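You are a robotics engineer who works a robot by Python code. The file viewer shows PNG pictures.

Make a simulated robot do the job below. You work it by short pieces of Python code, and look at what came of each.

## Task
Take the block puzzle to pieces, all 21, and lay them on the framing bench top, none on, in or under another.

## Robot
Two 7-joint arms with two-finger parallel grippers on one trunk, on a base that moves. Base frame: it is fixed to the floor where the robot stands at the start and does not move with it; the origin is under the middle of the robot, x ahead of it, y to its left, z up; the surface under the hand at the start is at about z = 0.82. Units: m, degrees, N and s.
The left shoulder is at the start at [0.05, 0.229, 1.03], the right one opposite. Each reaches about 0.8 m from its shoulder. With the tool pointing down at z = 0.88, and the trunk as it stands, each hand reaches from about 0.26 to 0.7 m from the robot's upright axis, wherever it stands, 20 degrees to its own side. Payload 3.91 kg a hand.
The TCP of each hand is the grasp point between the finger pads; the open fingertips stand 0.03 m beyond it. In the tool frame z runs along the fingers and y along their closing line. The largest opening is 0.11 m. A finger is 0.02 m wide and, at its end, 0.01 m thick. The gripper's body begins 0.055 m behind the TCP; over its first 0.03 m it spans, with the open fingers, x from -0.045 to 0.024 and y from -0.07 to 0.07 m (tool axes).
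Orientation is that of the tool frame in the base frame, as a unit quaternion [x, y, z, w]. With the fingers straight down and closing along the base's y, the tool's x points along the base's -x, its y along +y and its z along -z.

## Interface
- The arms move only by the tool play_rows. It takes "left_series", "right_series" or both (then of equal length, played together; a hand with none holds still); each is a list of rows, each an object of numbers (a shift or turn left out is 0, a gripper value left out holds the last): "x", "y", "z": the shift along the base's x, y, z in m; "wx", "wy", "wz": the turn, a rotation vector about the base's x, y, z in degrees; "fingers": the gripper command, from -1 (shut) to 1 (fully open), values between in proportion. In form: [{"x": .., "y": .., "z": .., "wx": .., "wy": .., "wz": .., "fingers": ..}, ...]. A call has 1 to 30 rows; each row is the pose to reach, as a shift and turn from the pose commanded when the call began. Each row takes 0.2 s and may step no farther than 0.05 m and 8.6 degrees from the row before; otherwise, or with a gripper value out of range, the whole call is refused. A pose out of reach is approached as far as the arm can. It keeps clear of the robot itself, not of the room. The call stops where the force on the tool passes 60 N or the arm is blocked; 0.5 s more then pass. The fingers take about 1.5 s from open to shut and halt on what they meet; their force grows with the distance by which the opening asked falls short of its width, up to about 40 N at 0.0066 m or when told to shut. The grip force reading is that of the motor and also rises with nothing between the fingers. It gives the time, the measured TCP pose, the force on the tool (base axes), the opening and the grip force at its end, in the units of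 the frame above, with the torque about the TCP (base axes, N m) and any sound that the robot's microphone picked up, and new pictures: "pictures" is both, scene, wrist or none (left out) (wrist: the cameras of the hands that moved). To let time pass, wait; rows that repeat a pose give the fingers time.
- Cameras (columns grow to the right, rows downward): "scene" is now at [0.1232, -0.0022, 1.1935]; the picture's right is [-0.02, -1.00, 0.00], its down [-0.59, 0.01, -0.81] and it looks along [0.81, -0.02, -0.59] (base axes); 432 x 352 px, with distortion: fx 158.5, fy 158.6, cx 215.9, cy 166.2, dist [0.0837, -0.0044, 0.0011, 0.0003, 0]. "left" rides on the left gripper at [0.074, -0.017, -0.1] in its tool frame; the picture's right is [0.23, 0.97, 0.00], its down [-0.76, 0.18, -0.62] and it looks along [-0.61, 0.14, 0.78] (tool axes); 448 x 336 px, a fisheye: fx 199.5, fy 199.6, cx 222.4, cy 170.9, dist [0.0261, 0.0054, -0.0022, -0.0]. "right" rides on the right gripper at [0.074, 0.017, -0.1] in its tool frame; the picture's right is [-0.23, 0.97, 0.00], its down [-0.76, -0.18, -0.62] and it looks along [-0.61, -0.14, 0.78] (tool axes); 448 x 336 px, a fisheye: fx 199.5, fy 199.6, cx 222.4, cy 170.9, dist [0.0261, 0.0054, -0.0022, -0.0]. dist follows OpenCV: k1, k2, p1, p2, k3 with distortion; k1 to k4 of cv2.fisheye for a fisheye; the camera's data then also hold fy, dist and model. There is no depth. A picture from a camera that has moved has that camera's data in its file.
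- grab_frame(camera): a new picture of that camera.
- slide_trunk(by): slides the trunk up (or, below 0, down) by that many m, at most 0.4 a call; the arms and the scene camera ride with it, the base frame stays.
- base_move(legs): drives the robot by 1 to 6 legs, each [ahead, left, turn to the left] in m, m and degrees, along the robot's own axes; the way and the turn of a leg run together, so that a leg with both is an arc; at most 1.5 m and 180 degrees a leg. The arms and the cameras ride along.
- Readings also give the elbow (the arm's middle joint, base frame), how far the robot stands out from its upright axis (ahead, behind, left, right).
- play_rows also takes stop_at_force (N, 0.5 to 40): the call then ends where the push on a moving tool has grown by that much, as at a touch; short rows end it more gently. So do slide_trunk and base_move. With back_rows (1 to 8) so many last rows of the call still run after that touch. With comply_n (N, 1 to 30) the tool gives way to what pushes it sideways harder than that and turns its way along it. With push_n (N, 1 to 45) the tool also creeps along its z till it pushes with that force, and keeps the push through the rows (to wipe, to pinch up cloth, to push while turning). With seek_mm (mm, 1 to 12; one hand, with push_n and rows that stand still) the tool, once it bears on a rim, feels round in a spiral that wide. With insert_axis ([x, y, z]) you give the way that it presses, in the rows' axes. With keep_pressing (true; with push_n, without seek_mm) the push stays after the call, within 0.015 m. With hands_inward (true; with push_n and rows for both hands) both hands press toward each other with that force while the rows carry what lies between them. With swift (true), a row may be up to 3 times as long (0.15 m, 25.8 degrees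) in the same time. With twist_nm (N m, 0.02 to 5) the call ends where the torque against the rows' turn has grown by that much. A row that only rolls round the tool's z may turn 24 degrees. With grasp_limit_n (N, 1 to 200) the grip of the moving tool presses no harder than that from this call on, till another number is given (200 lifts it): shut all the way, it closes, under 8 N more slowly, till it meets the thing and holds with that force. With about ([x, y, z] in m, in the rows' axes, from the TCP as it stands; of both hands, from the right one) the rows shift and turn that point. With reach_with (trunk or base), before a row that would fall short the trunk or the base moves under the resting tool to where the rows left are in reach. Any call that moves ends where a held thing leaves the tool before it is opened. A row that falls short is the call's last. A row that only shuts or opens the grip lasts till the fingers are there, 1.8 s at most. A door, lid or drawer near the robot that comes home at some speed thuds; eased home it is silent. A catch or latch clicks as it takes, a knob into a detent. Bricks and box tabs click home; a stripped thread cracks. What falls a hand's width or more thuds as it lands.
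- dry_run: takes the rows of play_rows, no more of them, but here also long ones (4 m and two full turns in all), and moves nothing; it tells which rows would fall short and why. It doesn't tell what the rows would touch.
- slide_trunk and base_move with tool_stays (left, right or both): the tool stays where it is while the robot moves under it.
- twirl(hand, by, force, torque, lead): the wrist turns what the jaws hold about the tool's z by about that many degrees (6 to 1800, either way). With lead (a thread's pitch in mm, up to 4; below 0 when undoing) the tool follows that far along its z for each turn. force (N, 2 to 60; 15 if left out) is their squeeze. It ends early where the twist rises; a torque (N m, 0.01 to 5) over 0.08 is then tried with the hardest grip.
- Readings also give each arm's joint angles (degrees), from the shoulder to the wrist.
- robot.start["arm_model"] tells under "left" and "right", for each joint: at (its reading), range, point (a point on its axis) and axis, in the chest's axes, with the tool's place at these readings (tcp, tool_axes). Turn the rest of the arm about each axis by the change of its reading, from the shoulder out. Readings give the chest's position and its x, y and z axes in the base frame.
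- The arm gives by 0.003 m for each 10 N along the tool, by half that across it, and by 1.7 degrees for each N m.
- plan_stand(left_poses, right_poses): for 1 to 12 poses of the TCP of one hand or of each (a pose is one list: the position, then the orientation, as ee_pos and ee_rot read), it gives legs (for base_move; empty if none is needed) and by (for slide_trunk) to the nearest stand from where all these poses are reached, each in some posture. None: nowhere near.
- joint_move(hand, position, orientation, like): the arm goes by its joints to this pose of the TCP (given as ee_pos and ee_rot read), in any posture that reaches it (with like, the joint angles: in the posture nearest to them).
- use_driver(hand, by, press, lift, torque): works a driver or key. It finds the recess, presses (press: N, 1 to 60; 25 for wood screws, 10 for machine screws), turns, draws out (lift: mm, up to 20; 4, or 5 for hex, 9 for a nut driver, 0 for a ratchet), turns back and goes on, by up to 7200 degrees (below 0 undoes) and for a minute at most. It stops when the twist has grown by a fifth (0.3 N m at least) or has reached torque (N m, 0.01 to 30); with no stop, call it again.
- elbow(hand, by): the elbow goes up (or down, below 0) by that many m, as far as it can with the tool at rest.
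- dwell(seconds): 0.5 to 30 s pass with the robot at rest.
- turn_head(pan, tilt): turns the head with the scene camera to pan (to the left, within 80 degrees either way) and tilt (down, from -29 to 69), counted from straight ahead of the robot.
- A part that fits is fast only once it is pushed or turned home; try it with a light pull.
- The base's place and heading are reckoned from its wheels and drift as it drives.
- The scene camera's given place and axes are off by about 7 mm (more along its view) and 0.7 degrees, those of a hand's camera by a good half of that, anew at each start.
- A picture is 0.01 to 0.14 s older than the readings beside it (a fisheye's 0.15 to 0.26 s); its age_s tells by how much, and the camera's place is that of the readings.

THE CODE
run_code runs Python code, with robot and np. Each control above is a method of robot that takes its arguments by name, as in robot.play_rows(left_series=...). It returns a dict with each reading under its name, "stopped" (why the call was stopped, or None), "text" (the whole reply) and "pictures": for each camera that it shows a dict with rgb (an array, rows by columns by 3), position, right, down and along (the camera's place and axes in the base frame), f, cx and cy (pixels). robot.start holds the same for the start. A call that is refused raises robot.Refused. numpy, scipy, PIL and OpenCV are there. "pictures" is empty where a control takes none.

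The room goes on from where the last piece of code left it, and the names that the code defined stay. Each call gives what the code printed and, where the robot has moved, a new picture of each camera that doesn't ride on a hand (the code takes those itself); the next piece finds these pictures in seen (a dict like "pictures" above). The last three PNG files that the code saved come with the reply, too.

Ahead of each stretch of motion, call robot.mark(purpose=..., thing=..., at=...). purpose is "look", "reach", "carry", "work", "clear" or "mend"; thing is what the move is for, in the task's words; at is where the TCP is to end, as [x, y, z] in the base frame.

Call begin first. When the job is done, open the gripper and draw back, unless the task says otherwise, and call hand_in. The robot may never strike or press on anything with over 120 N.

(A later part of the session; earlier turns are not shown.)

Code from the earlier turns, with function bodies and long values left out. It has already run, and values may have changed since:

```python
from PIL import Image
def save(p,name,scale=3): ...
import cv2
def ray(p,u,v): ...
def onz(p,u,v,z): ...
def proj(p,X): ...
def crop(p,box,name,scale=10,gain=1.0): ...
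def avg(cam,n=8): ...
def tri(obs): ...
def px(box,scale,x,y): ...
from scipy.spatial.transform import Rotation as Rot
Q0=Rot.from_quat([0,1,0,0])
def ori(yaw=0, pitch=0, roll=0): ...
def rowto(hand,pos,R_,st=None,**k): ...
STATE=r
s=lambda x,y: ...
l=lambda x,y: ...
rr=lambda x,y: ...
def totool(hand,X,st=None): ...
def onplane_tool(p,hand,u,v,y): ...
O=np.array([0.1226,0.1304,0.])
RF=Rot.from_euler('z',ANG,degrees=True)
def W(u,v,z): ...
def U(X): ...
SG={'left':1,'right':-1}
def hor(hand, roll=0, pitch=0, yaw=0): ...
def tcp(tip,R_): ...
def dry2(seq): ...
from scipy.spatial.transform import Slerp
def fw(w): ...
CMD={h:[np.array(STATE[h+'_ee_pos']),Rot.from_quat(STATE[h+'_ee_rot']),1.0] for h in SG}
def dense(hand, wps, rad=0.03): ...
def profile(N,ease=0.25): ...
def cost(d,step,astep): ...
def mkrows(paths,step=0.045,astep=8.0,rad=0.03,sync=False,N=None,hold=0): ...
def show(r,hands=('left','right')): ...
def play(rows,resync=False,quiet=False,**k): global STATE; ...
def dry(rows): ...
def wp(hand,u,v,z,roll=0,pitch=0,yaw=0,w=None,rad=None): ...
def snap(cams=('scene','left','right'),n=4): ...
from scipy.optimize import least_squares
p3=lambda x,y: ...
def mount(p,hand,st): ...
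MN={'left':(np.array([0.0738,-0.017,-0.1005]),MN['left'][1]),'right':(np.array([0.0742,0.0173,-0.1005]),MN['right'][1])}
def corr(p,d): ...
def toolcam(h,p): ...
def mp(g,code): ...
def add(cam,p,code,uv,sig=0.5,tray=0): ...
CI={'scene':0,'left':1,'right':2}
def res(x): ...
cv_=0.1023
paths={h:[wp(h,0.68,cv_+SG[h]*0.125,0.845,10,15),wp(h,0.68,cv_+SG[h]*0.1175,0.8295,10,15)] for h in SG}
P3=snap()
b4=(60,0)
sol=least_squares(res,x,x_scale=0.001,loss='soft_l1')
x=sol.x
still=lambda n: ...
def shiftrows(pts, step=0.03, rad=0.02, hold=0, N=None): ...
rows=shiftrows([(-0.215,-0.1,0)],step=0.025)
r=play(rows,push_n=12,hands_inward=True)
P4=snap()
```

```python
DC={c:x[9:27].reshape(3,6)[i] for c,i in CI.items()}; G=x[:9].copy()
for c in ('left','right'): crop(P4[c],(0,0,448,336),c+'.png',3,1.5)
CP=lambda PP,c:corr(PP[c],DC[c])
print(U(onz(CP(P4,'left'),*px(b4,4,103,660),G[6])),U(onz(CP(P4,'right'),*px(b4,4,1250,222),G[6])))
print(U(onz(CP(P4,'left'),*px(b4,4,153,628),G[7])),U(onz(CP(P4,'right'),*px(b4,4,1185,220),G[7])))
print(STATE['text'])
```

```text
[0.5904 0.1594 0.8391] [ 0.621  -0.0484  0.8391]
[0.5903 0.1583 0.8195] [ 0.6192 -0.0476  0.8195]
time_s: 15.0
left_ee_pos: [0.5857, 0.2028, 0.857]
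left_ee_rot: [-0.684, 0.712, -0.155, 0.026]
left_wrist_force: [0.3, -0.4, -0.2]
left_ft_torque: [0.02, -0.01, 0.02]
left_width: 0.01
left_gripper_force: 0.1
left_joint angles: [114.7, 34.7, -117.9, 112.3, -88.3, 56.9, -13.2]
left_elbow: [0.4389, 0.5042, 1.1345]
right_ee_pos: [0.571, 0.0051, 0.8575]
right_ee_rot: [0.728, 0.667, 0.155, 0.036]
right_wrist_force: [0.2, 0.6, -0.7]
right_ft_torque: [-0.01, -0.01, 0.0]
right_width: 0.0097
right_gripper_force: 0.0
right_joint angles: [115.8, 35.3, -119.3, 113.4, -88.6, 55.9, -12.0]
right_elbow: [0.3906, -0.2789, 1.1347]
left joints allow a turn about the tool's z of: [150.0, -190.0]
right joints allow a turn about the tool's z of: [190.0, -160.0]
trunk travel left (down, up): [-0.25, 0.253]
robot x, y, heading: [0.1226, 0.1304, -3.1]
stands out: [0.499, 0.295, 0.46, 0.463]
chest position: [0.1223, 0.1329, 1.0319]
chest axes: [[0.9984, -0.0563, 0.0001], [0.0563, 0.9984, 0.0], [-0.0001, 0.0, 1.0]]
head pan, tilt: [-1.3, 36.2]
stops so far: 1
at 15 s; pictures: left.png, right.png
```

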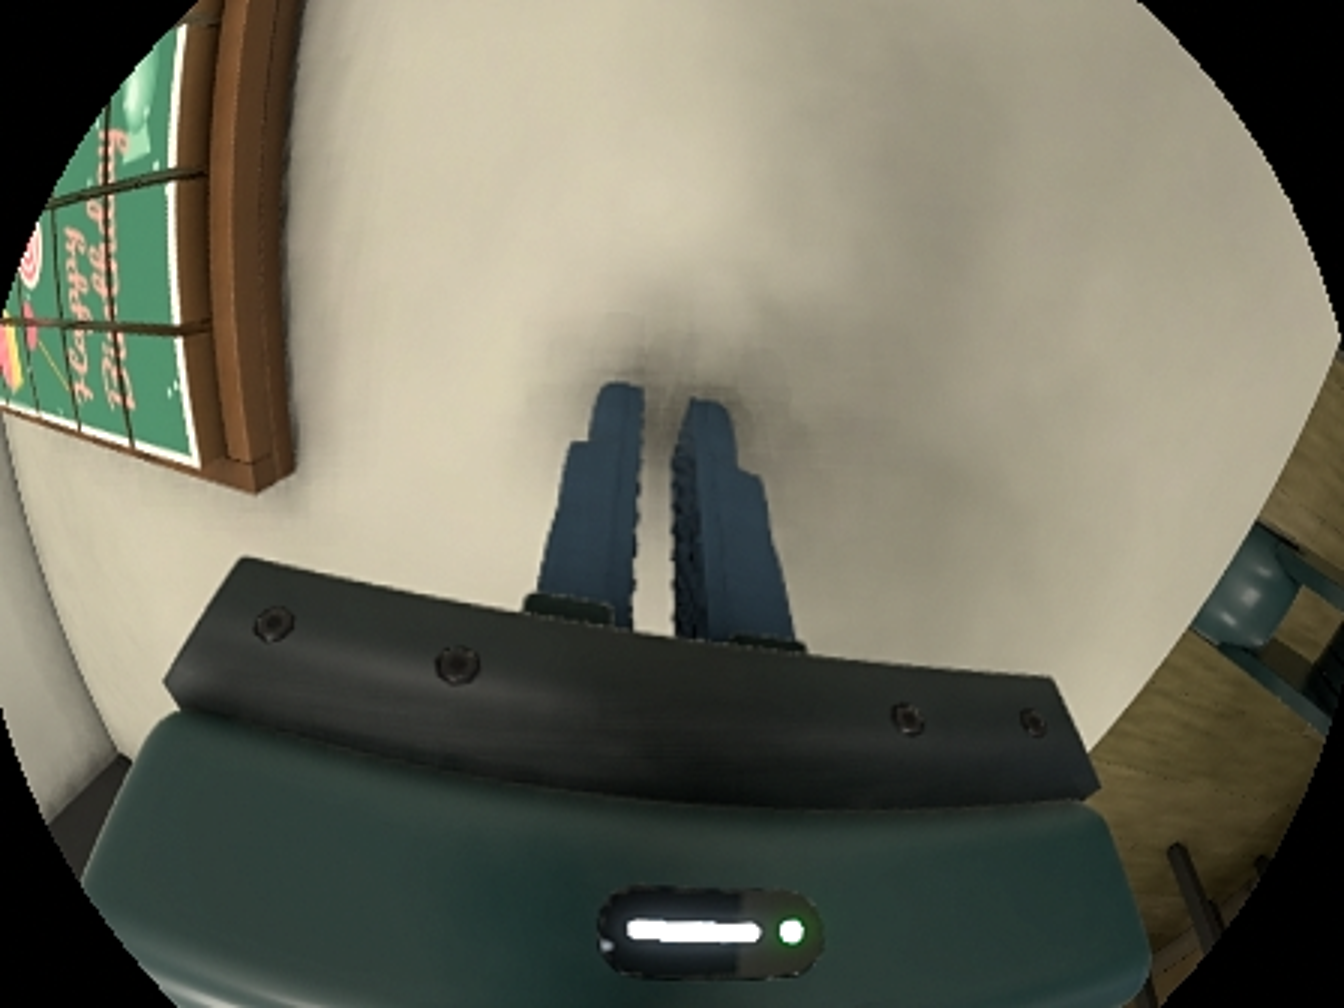

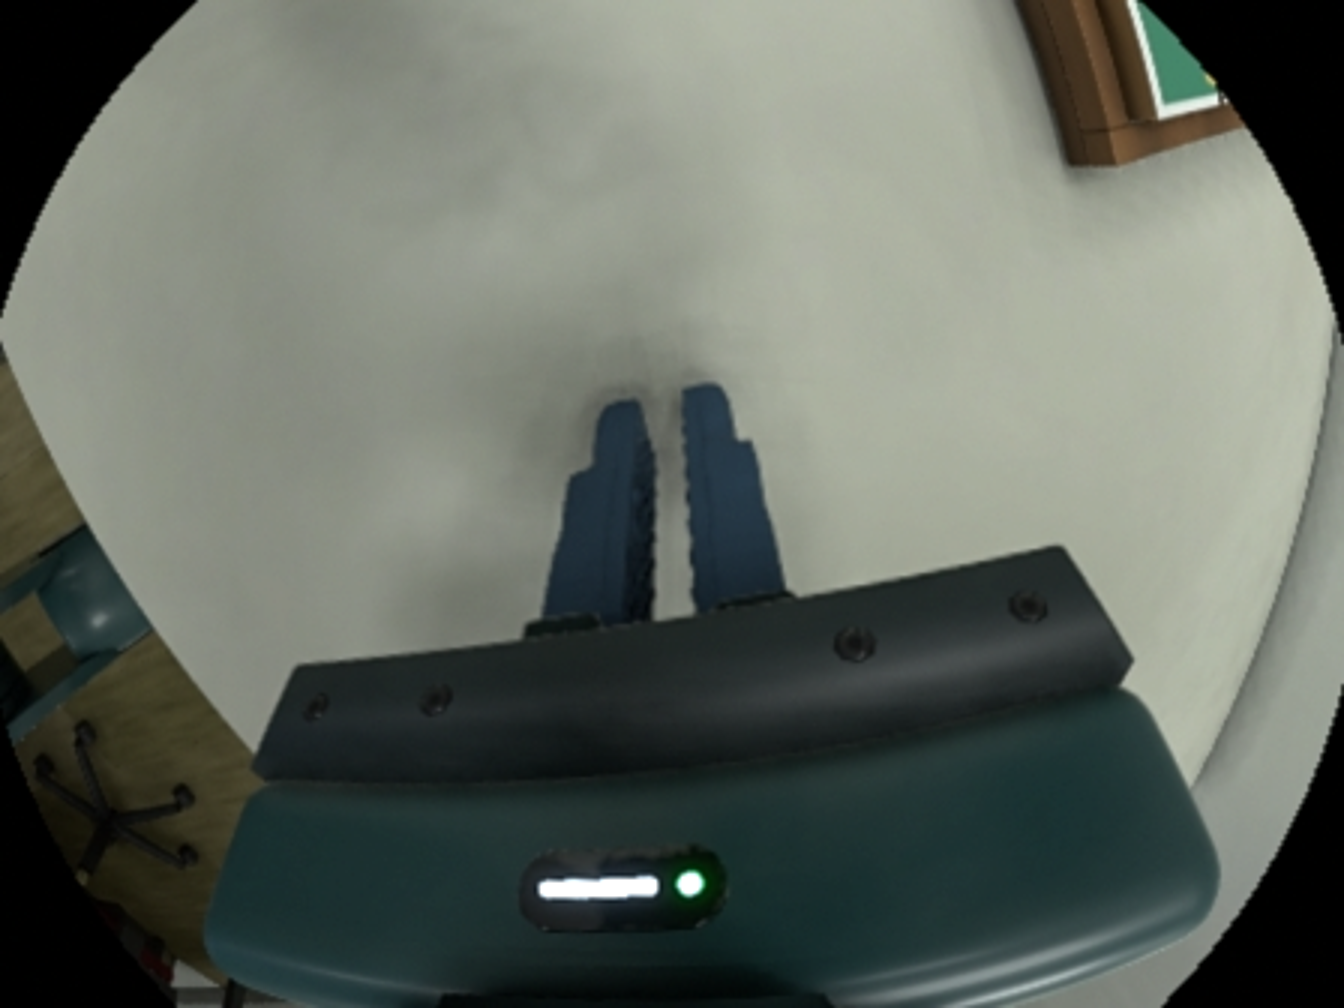

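```python
def campos(h,p):  # TCP from the camera's given place
    return np.array(p['position'])-CMD[h][1].apply(MN[h][0])
def resync(h,PP=None):
    a=np.array(STATE[h+'_ee_pos'])
    if PP is not None: a=(a+campos(h,PP[h]))/2
    d=a-CMD[h][0]; CMD[h][0]=a; return d
for h in SG: print(h,RF.inv().apply(resync(h,P4)))
TR=np.array([0.733,0.074,8.2])
def T(a,c,tr=None):
    tr=TR if tr is None else tr; t=np.radians(tr[2])
    return tr[0]+a*np.cos(t)-c*np.sin(t),tr[1]+a*np.sin(t)+c*np.cos(t)
paths={h:[wp(h,*T(-0.17,SG[h]*0.138),0.845,10,15,TR[2]*0.6),wp(h,*T(-0.085,SG[h]*0.132),0.835,10,15,TR[2]),wp(h,*T(-0.06,SG[h]*0.1185),0.8295,10,15,TR[2])] for h in SG}
rows=mkrows(paths,step=0.035,rad=0.04); print(len(rows['left']),dry(rows))
robot.mark(purpose="mend",thing="block puzzle tray",at=[float(a) for a in paths['left'][-1][0]])
if dry(rows).startswith('every'):
    r=play(rows)
    P5=snap()
    for c in ('left','right'): crop(P5[c],(60,0,388,220),c+'.png',4,1.5)
```

```text
left [-0.0002 -0.023   0.    ]
right [-0.0019  0.0235 -0.0004]
9 every row is in reach
left tip [0.6567 0.1829 0.8282] F [ 0.3 -1.1  1.2] w 0.01 g 0.1 err [ 0.   0.1 -1.3] 0.08 [102.4, 24.8, -113.8, 60.1, -72.9, 62.2, -48.9]
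right tip [ 0.6914 -0.0521  0.8286] F [-0.4  0.1  0.2] w 0.0097 g 0.1 err [ 0.9 -0.5 -0.9] 0.31 [94.5, 0.0, -106.9, 25.4, -67.3, 69.7, -73.1]
t 17.4 stopped None ["left joints allow a turn about the tool's z of: [120.0, -230.0]", "right joints allow a turn about the tool's z of: [250.0, -100.0]"]
at 17 s; pictures: scene, left.png, right.png
```

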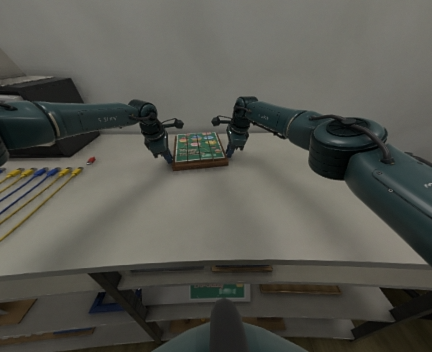

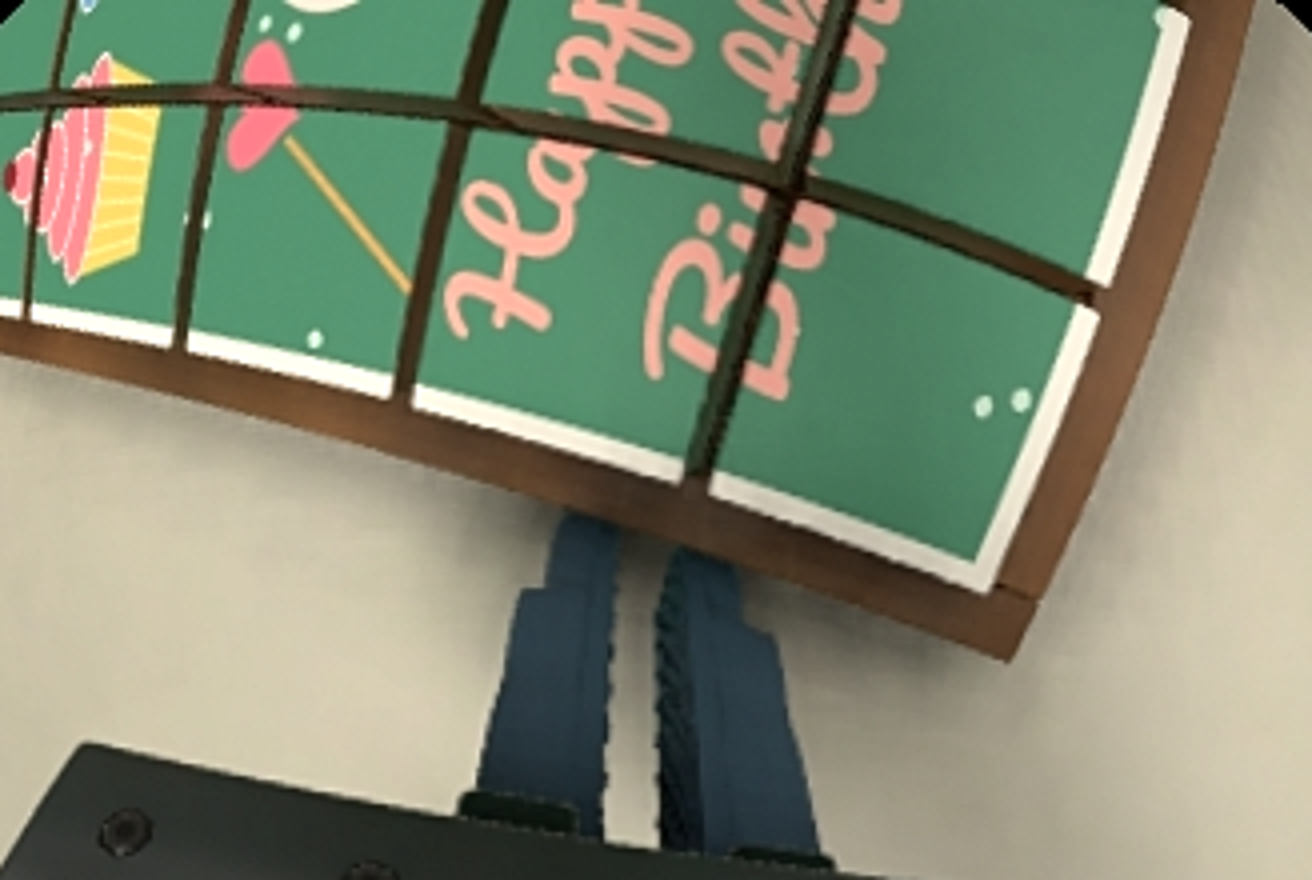

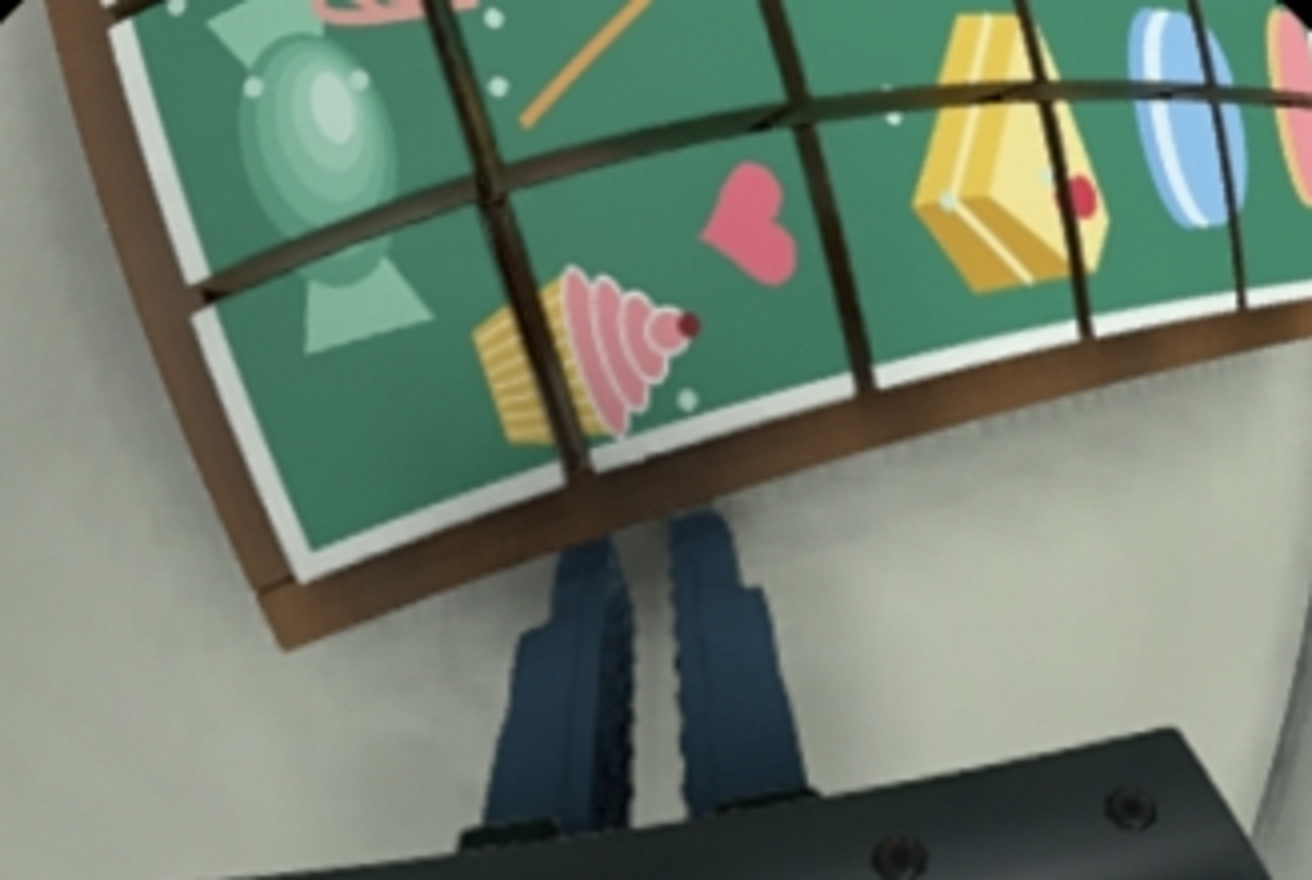

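```python
robot.mark(purpose="carry",thing="block puzzle tray",at=[float(a) for a in wp('left',*T(-0.275,0.115),0.8295,10,15,TR[2])[0]])
r=play(still(6),push_n=30,hands_inward=True)
ax=np.array([np.cos(np.radians(TR[2])),np.sin(np.radians(TR[2])),0])
rows=shiftrows([-0.03*ax],step=0.01)
r=play(rows)
P6=snap()
for c in ('left','right'): crop(P6[c],(60,0,388,220),c+'.png',4,1.5)
```

```text
left tip [0.6591 0.1816 0.8268] F [-4.  31.8  0.6] w 0.0098 g 0.0 err [ 2.3 -2.8 -2.5] 2.99 [102.5, 22.3, -114.6, 58.1, -74.3, 63.9, -47.3]
right tip [ 0.6928 -0.0481  0.8298] F [  3.9 -26.5  -0.6] w 0.0098 g 0.1 err [2.2 4.8 0.5] 2.57 [94.5, -2.5, -107.8, 22.8, -68.8, 70.5, -72.0]
t 18.9 stopped None ["left joints allow a turn about the tool's z of: [120.0, -230.0]", "right joints allow a turn about the tool's z of: [240.0, -100.0]"]
left tip [0.6318 0.1763 0.8257] F [-4.3 32.4 -0.5] w 0.0097 g 0.1 err [ 4.6 -4.1 -3.6] 3.22 [105.3, 26.5, -116.2, 69.7, -77.2, 62.2, -40.0]
right tip [ 0.6636 -0.0538  0.8294] F [  5.4 -28.8   0.2] w 0.0095 g 0.0 err [2.6 3.6 0.1] 2.85 [99.1, 8.1, -110.1, 46.9, -71.7, 65.8, -59.3]
t 20.1 stopped None ["left joints allow a turn about the tool's z of: [130.0, -220.0]", "right joints allow a turn about the tool's z of: [240.0, -110.0]"]
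at 20 s; pictures: scene, left.png, right.png
```

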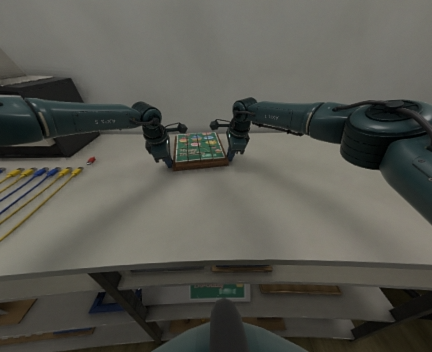

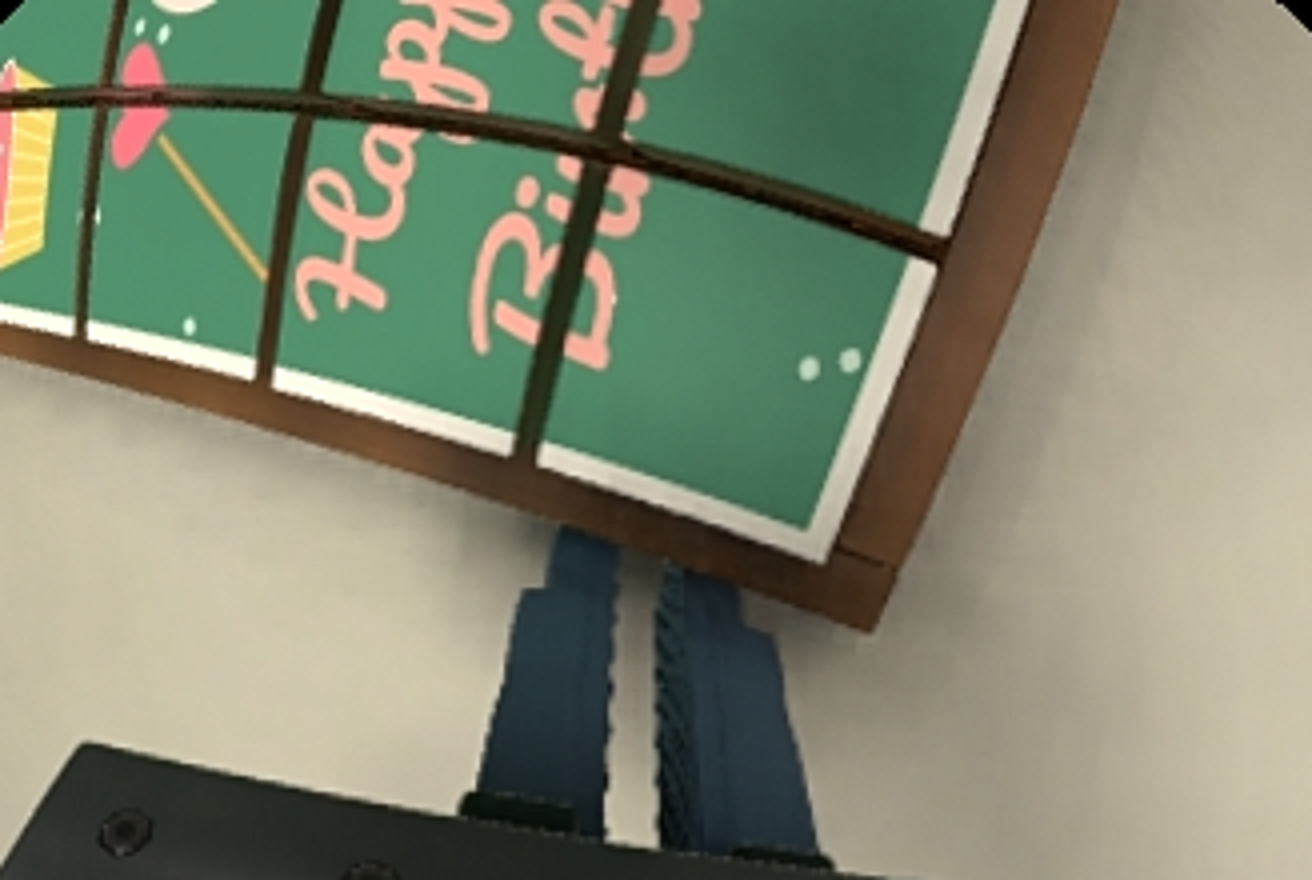

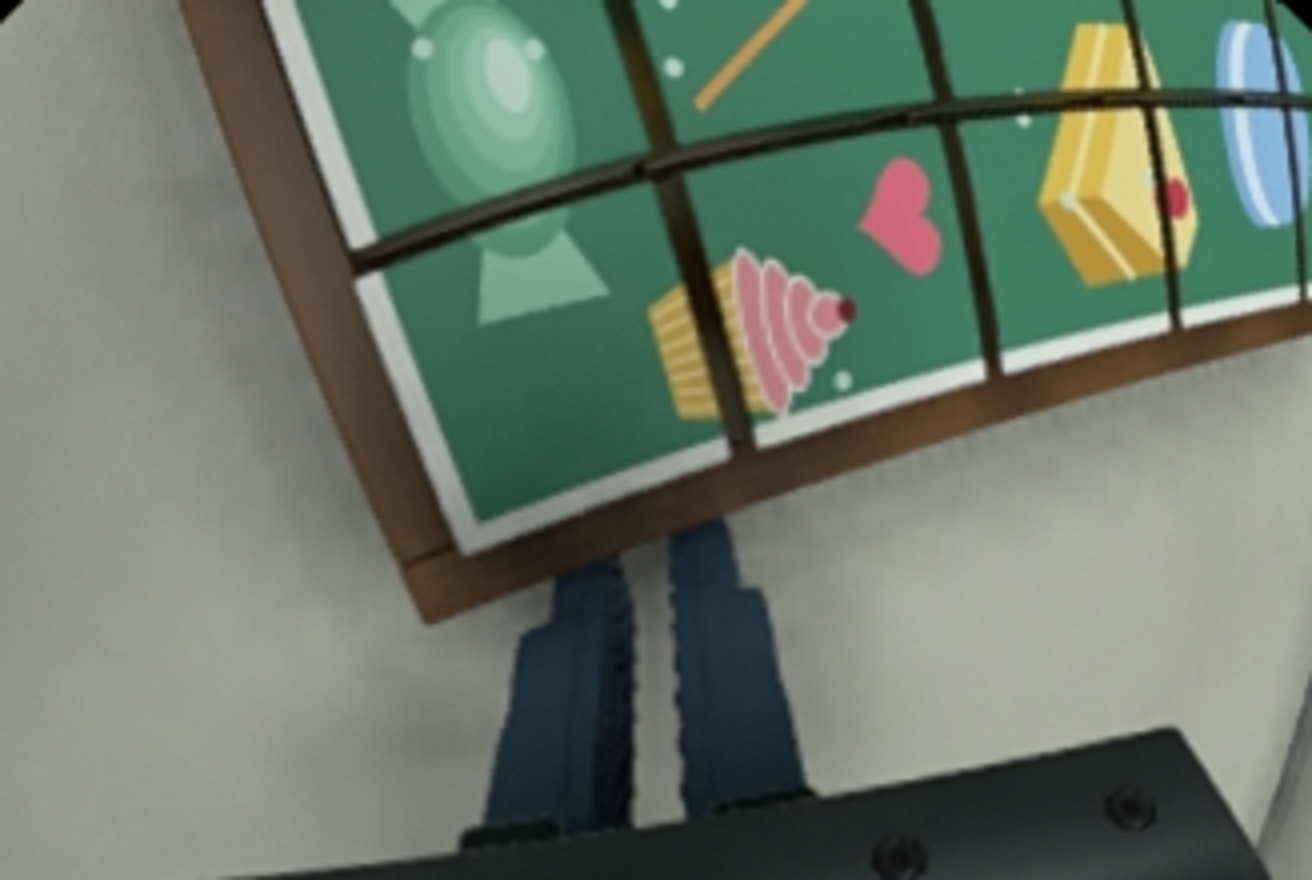

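```python
def rect(p,z,u0,u1,v0,v1,res_=0.0005,gain=1.5):
    us=np.arange(u1,u0,-res_); vs=np.arange(v1,v0,-res_)
    UU,VV=np.meshgrid(us,vs,indexing='ij')
    X=O+RF.apply(np.stack([UU.ravel(),VV.ravel(),np.full(UU.size,z)],1))
    uv=proj(p,X).astype(np.float32)
    im=cv2.remap(p['rgb'],uv[:,0].reshape(UU.shape),uv[:,1].reshape(UU.shape),cv2.INTER_CUBIC)
    return np.clip(im.astype(float)*gain,0,255).astype(np.uint8),(u1,v1,res_)
def grid(im,meta,step=0.05,polys=()):
    im=im.copy();u1,v1,rs=meta
    for u in np.arange(np.floor(u1/step)*step,u1-im.shape[0]*rs,-step):
        y=int(round((u1-u)/rs)); im[y:y+1,::6]=(255,0,0); cv2.putText(im,'%.2f'%u,(2,y-2),0,0.45,(255,0,0),1)
    for v in np.arange(np.floor(v1/step)*step,v1-im.shape[1]*rs,-step):
        x_=int(round((v1-v)/rs)); im[::6,x_:x_+1]=(255,0,0); cv2.putText(im,'%.2f'%v,(x_+2,12),0,0.45,(255,0,0),1)
    for q in polys:
        q=np.array(q); pts=np.stack([(v1-q[:,1])/rs,(u1-q[:,0])/rs],1)
        cv2.polylines(im,[np.round(pts*16).astype(np.int32)],True,(0,0,255),1,cv2.LINE_AA,4)
    return im
def squares(p,z,box,res_=0.0005):
    im,meta=rect(p,z,*box,res_,1.0); f=im.astype(float)
    Rr,Gg,Bb=f[...,0],f[...,1],f[...,2]
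    green=(Gg>Rr*1.25)&(Gg>Bb*1.05)&(Gg>40)
    g0=np.median(Gg[green]) if green.any() else 80
    m=((Gg>0.66*g0)&(Gg>Rr*1.05)&(Gg>Bb*0.95))|(f.max(2)>1.25*g0)|green&(Gg>0.62*g0)
    m=cv2.morphologyEx(m.astype(np.uint8),cv2.MORPH_CLOSE,np.ones((3,3),np.uint8))
    n,lab,stats,_=cv2.connectedComponentsWithStats(m,connectivity=4); out=[]
    for i in range(1,n):
        a=stats[i,4]*res_**2
        if 0.0012<a<0.0024:
            pts=np.argwhere(lab==i)[:,::-1].astype(np.float32); (cx,cy),(w_,h_),an=cv2.minAreaRect(pts)
            if max(w_,h_)*res_<0.049 and min(w_,h_)*res_>0.040:
                an=(-an+45)%90-45
                out.append((meta[0]-cy*res_,meta[1]-cx*res_,an,w_*res_,h_*res_))
    return np.array(out)
def sq(u,v,an,b=0.044):
    return [T(a*b/2,c*b/2,(u,v,an)) for a,c in((1,1),(1,-1),(-1,-1),(-1,1))]
box=(0.58,0.87,-0.08,0.22)
for PP,nm in ((P5,'a'),(P6,'b')):
    ims=[]
    for c in ('left','right'):
        q=squares(CP(PP,c),G[5],box); print(nm,c);print(q)
        im,meta=rect(CP(PP,c),G[5],*box); ims.append(grid(im,meta,polys=[sq(*a[:3]) for a in q]))
    Image.fromarray(np.hstack(ims)).save(nm+'.png')
```

```text
a left
[[0.7749 0.1551 8.4889 0.0451 0.0447]
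 [0.727  0.1479 8.2463 0.0449 0.0446]
 [0.6788 0.1411 8.1301 0.0446 0.0445]
 [0.6376 0.0861 8.3257 0.0442 0.0445]
 [0.6306 0.1338 8.1301 0.0445 0.0443]]
a right
[[ 0.7956  0.0104  8.2759  0.045   0.0445]
 [ 0.7483  0.0034  8.3929  0.0445  0.0442]
 [ 0.701  -0.0036  8.455   0.044   0.0437]
 [ 0.6531 -0.0106  8.7462  0.0436  0.0439]
 [ 0.6473  0.0365  8.5308  0.0435  0.0441]]
b left
[[0.7741 0.1549 8.8418 0.0454 0.0445]
 [0.7264 0.1477 8.7462 0.045  0.0446]
 [0.6784 0.1409 8.3929 0.0444 0.0446]
 [0.6303 0.1337 8.3257 0.0444 0.0442]]
b right
[[ 0.7467  0.0052  8.858   0.0446  0.0445]
 [ 0.6993 -0.0021  8.9306  0.0442  0.0441]
 [ 0.6511 -0.0092  8.8068  0.0438  0.0435]]
at 20 s; pictures: a.png, b.png
```

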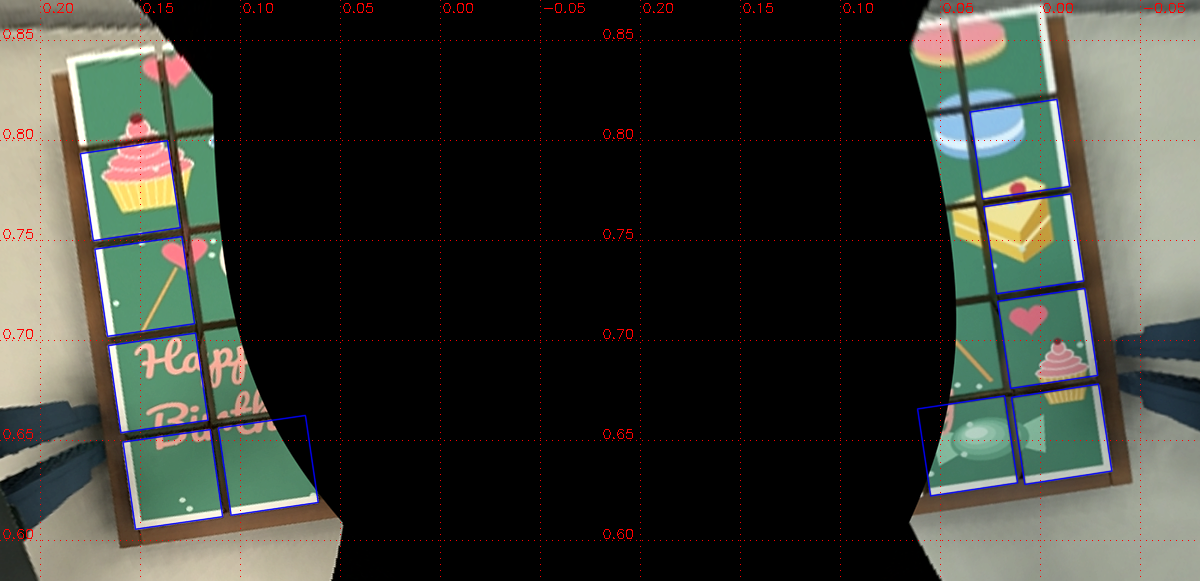

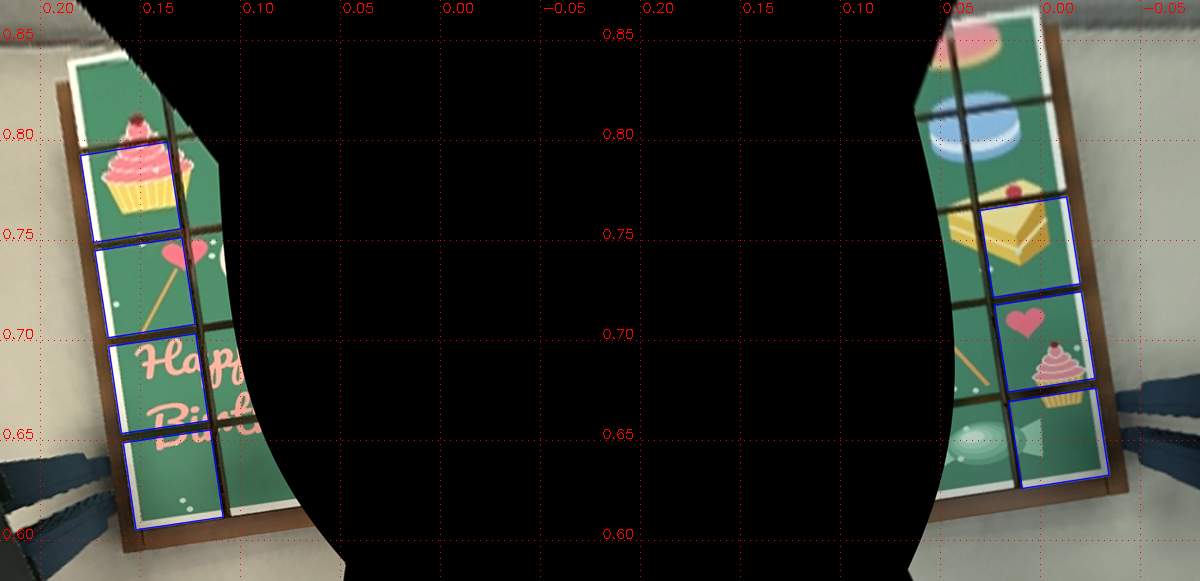

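```python
TR=np.array([0.7366,0.0765,8.5]); PT=0.0482; BW=0.044; ZT=0.8515; ZR=0.8395; ZB=0.82
def por(hand,roll,pitch,yaw):
    return RF*Rot.from_euler('z',yaw,degrees=True)*Rot.from_euler('y',-pitch,degrees=True)*Rot.from_euler('x',-roll*SG[hand],degrees=True)*Rot.from_euler('z',180,degrees=True)*Q0
def wpp(hand,u,v,z,w=0.06,roll=15,pitch=0,yaw=0,rad=None):
    R_=por(hand,roll,pitch,yaw); o=(W(u,v,z)-R_.apply([0,-SG[hand]*w/2,0.03]),R_,fw(w))
    return o if rad is None else o+(rad,)
def padpt(h,st=None):
    st=st or STATE
    return U(np.array(st[h+'_ee_pos'])+Rot.from_quat(st[h+'_ee_rot']).apply([0,-SG[h]*st[h+'_width']/2,0.03]))
def longrows(paths):
    out={}
    for h,ws in paths.items():
        out[h]=[]
        for w in ws:
            d=w[0]-CMD[h][0];a=np.degrees((w[1]*CMD[h][1].inv()).as_rotvec())
            q=dict(x=d[0],y=d[1],z=d[2],wx=a[0],wy=a[1],wz=a[2])
            if w[2] is not None:q['fingers']=w[2]
            out[h].append(q)
    return out
for pit in (4,6,8,10,12):
    tr2=np.array([*T(-0.247,0),TR[2]])
    paths={h:[wp(h,*T(-0.1,SG[h]*0.135),0.88,10,15,TR[2]),wpp(h,*T(-2*PT,SG[h]*0.105),0.88,pitch=pit,yaw=TR[2]),wpp(h,*T(-2*PT,SG[h]*0.1),0.844,pitch=pit,yaw=TR[2]),wpp(h,*T(-2*PT,SG[h]*0.082),0.844,pitch=pit,yaw=TR[2]),
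      wpp(h,*T(-2*PT,SG[h]*0.082,tr2),0.844,pitch=pit,yaw=TR[2]),wpp(h,*T(-2*PT,SG[h]*0.082,tr2),0.89,pitch=pit,yaw=TR[2]),wpp(h,0.36,0.28+SG[h]*0.082,0.89,pitch=pit),wpp(h,0.36,0.28+SG[h]*0.082,0.838,pitch=pit)] for h in SG}
    print(pit,dry(longrows(paths))[:500])
```

```text
4 right hand would fall short: row 2, 3, 4 (row 2: the arm is stretched; short by 0.014 m and 21.0 degrees; another posture of the arm reaches the last pose; with reach_with the robot looks for a place from which the rows are in reach)
6 right hand would fall short: row 2, 4 (row 2: the arm is stretched; short by 0.003 m and 3.0 degrees; another posture of the arm reaches the last pose; with reach_with the robot looks for a place from which the rows are in reach)
8 every row is in reach
10 every row is in reach
12 every row is in reach
at 20 s; pictures: scene
```

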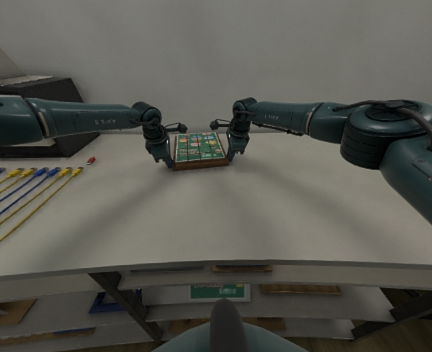

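```python
lat=RF.apply([-np.sin(np.radians(TR[2])),np.cos(np.radians(TR[2])),0])
for h in SG: CMD[h][0]=CMD[h][0]-SG[h]*lat*0.0085
PI_=10;RO=14
paths={h:[(CMD[h][0]+SG[h]*lat*0.025+[0,0,0.004],CMD[h][1],None,0.012),
          (wp(h,*T(-0.1,SG[h]*0.128),0.875,10,15,TR[2])[0],Slerp([0,1],Rot.concatenate([CMD[h][1],por(h,RO,PI_,TR[2])]))(0.2),fw(0.015),0.02),
          wpp(h,*T(-2*PT,SG[h]*0.108),0.872,0.06,RO,PI_,TR[2],0.015),wpp(h,*T(-2*PT,SG[h]*0.103),0.853,0.06,RO,PI_,TR[2])] for h in SG}
rows=mkrows(paths,step=0.02); print(len(rows['left']),dry(rows))
robot.mark(purpose="reach",thing="front row of puzzle blocks",at=[float(a) for a in paths['left'][-1][0]])
if dry(rows).startswith('every'):
    r=play(rows)
    P7=snap()
    for h in SG: print(h,padpt(h),RF.inv().apply(campos(h,P7[h])-CMD[h][0]))
    for c in ('left','right'): crop(P7[c],(0,0,448,250),c+'.png',3,1.5)
    crop(P7['scene'],(130,90,290,200),'scene.png',8,1.5)
```

```text
17 every row is in reach
left tip [0.6311 0.1238 0.86  ] F [-0.8  3.7  1.9] w 0.0601 g 1.5 err [  1.1 -11.6  -0.1] 0.38 [107.7, 20.3, -117.2, 61.8, -61.7, 63.9, 41.2]
right tip [0.6516 0.0003 0.865 ] F [-0.7 -2.8  9.6] w 0.0593 g 0.7 err [ 1.1 11.6  4.9] 0.85 [99.9, -0.9, -109.4, 33.1, -59.8, 73.2, 21.5]
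t 24.1 stopped None ["left joints allow a turn about the tool's z of: [210.0, -140.0]", "right joints allow a turn about the tool's z of: [150.0, -190.0]"]
left [0.6279 0.1529 0.853 ] [ 0.001  -0.0141  0.0017]
right [ 0.6569 -0.0281  0.8582] [-0.0017  0.0127  0.0063]
at 24 s; pictures: scene, left.png, right.png, scene.png
```

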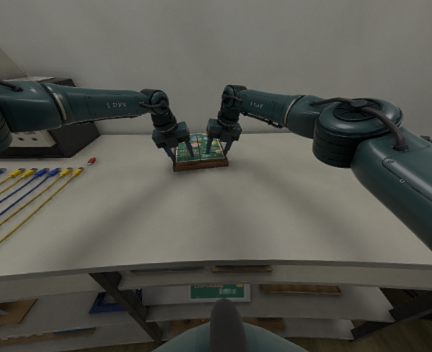

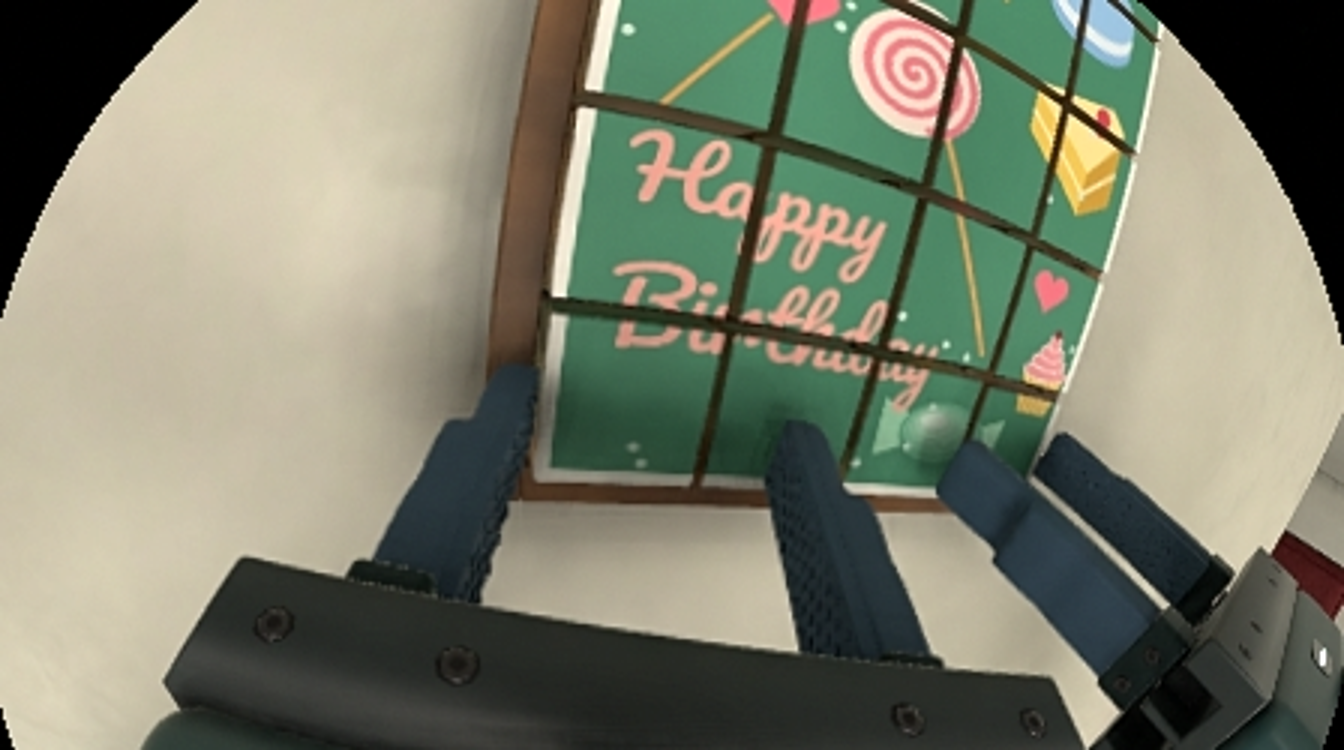

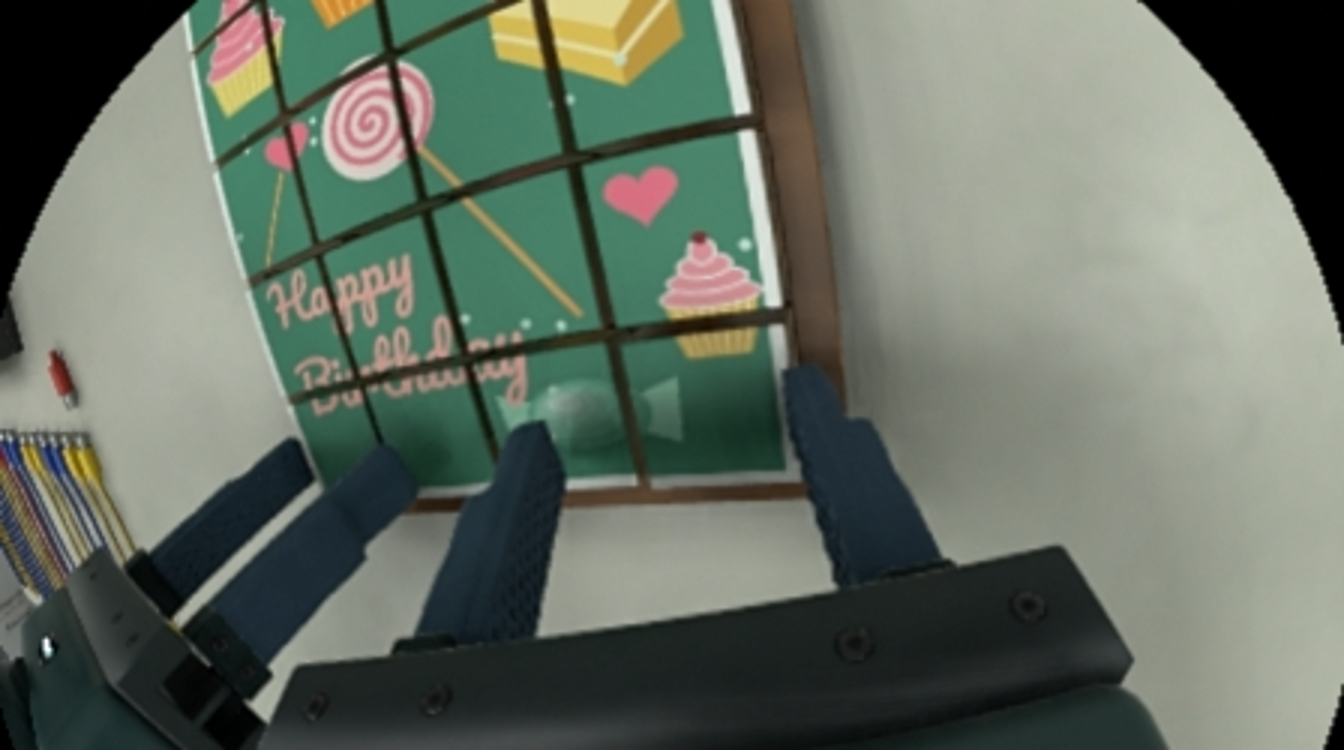

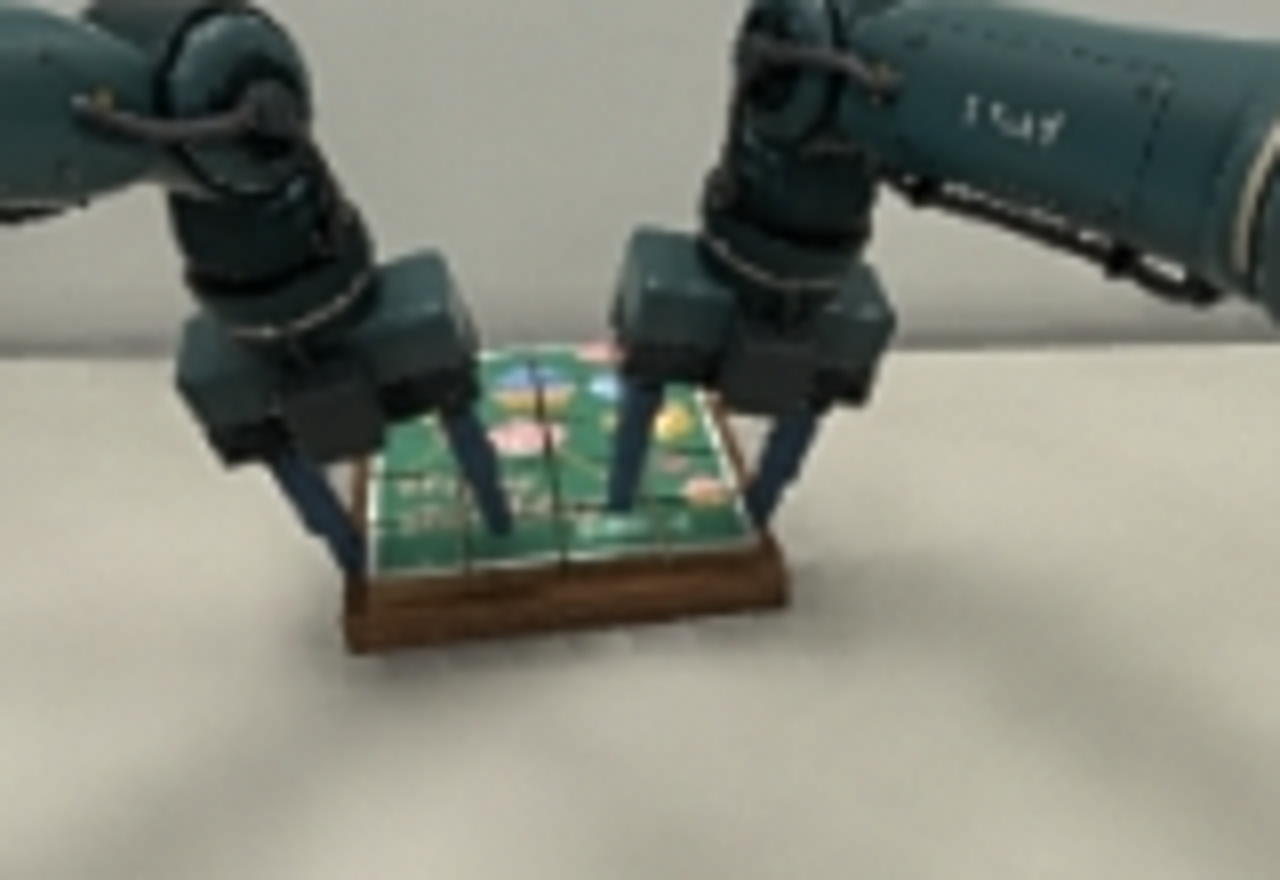

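```python
A=CP(P7,'left');B=CP(P7,'right');Sx=CP(P7,'scene')
pairs={'g1,1':((735,327),(362,381)),'g1,2':((878,354),(470,357)),'g1,3':((988,380),(611,335)),'g2,1':((772,139),(317,250)),'g2,2':((923,193),(425,205)),'g2,3':((1035,240),(572,159)),'g2,0':((581,97),(249,281)),'g2,4':((1101,275),(756,121)),'g1,0':((550,302),(291,401)),'g1,4':((1062,398),(784,316)),'g3,2':((960,38),(390,53))}
for k,(a,b) in pairs.items():
    X,e=tri([(A,*p3(*a)),(B,*p3(*b))]); print(k,U(X),e)
for z in (0.8515,0.86):
  for c in ('left','right'): print(z,c,squares(CP(P7,c),z,box))
print(STATE['text'])
crop(P7['scene'],(160,120,240,180),'a.png',14,1.8)
crop(P6['scene'],(160,120,240,180),'b.png',14,1.8)
```

```text
g1,1 [0.6584 0.1087 0.8555] [array([ 0.1, -0.4]), array([0.1, 0.3])]
g1,2 [0.6649 0.0635 0.8547] [array([ 0.1, -0.6]), array([0.1, 0.6])]
g1,3 [0.6714 0.0178 0.8563] [array([ 0.1, -0.5]), array([0.1, 0.6])]
g2,1 [0.7044 0.117  0.856 ] [array([-0.1,  0.2]), array([-0.1, -0.2])]
g2,2 [0.7111 0.0709 0.8557] [array([ 0.1, -0.2]), array([0.1, 0.2])]
g2,3 [0.718  0.0245 0.8572] [array([-0.1,  0.3]), array([-0.1, -0.4])]
g2,0 [0.6984 0.161  0.8526] [array([ 0.1, -0.3]), array([0.1, 0.2])]
g2,4 [ 0.7248 -0.0197  0.854 ] [array([-0.2,  0.4]), array([-0.1, -0.6])]
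g1,0 [0.6509 0.1536 0.8522] [array([-0.1,  0.6]), array([-0.1, -0.3])]
g1,4 [ 0.6777 -0.0264  0.8557] [array([ 0., -0.]), array([0. , 0.1])]
g3,2 [0.7571 0.0774 0.8562] [array([ 0.2, -0.3]), array([0.2, 0.3])]
0.8515 left [[0.74   0.0469 8.427  0.0447 0.0449]
 [0.7328 0.0947 8.5836 0.0446 0.0444]
 [0.6924 0.04   7.9893 0.0446 0.045 ]
 [0.6852 0.0877 8.5836 0.0444 0.0446]
 [0.6779 0.1355 8.6732 0.0444 0.0446]
 [0.6446 0.033  7.8831 0.0447 0.0448]]
0.8515 right [[ 0.7774  0.1085  8.4712  0.0422  0.0445]
 [ 0.7384  0.0542  8.9306  0.0446  0.0444]
 [ 0.7438  0.0067  8.427   0.0421  0.0445]
 [ 0.7313  0.1018  8.6732  0.0445  0.0444]
 [ 0.6978 -0.0004  8.6156  0.0441  0.0442]
 [ 0.6911  0.0473  8.427   0.0441  0.0445]
 [ 0.6841  0.0947  8.6525  0.044   0.0443]
 [ 0.6441  0.0401  8.9726  0.0435  0.0438]]
0.86 left [[0.7359 0.0546 8.3929 0.0419 0.0421]
 [0.7292 0.0995 8.7462 0.0418 0.0419]
 [0.6913 0.048  8.1301 0.042  0.0422]
 [0.6845 0.0929 8.7462 0.0417 0.0419]
 [0.6776 0.1377 8.9726 0.0416 0.042 ]
 [0.6464 0.0415 8.2594 0.0417 0.0418]]
0.86 right [[ 0.7367  0.0489  8.4889  0.0417  0.0418]
 [ 0.73    0.0938  8.6732  0.0419  0.0419]
 [ 0.6983 -0.0025  8.7462  0.0415  0.0417]
 [ 0.6922  0.0424  8.1301  0.0415  0.042 ]
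 [ 0.6855  0.0872  8.5308  0.0414  0.0417]]
time_s: 24.1
left_ee_pos: [0.7546, 0.2199, 0.8887]
left_ee_rot: [0.989, 0.032, 0.093, 0.115]
left_wrist_force: [-0.6, 3.7, 1.9]
left_ft_torque: [0.16, 0.01, 0.01]
left_width: 0.0601
left_gripper_force: 1.5
left_joint angles: [107.7, 20.3, -117.2, 61.8, -61.7, 63.9, 41.2]
left_elbow: [0.4727, 0.431, 1.1144]
right_ee_pos: [0.7681, 0.0813, 0.8937]
right_ee_rot: [0.988, 0.049, 0.086, -0.12]
right_wrist_force: [-0.9, -2.7, 9.6]
right_ft_torque: [-0.34, 0.01, 0.01]
right_width: 0.0593
right_gripper_force: 0.7
right_joint angles: [99.9, -0.9, -109.4, 33.1, -59.8, 73.2, 21.5]
right_elbow: [0.4649, -0.0927, 1.0749]
left joints allow a turn about the tool's z of: [210.0, -140.0]
right joints allow a turn about the tool's z of: [150.0, -190.0]
trunk travel left (down, up): [-0.25, 0.253]
robot x, y, heading: [0.1226, 0.1304, -3.1]
stands out: [0.731, 0.295, 0.394, 0.295]
chest position: [0.12, 0.1314, 1.0304]
chest axes: [[0.9984, -0.0563, 0.0013], [0.0563, 0.9984, -0.0001], [-0.0013, 0.0002, 1.0]]
head pan, tilt: [-1.3, 36.2]
stops so far: 1
at 24 s; pictures: a.png, b.png
```

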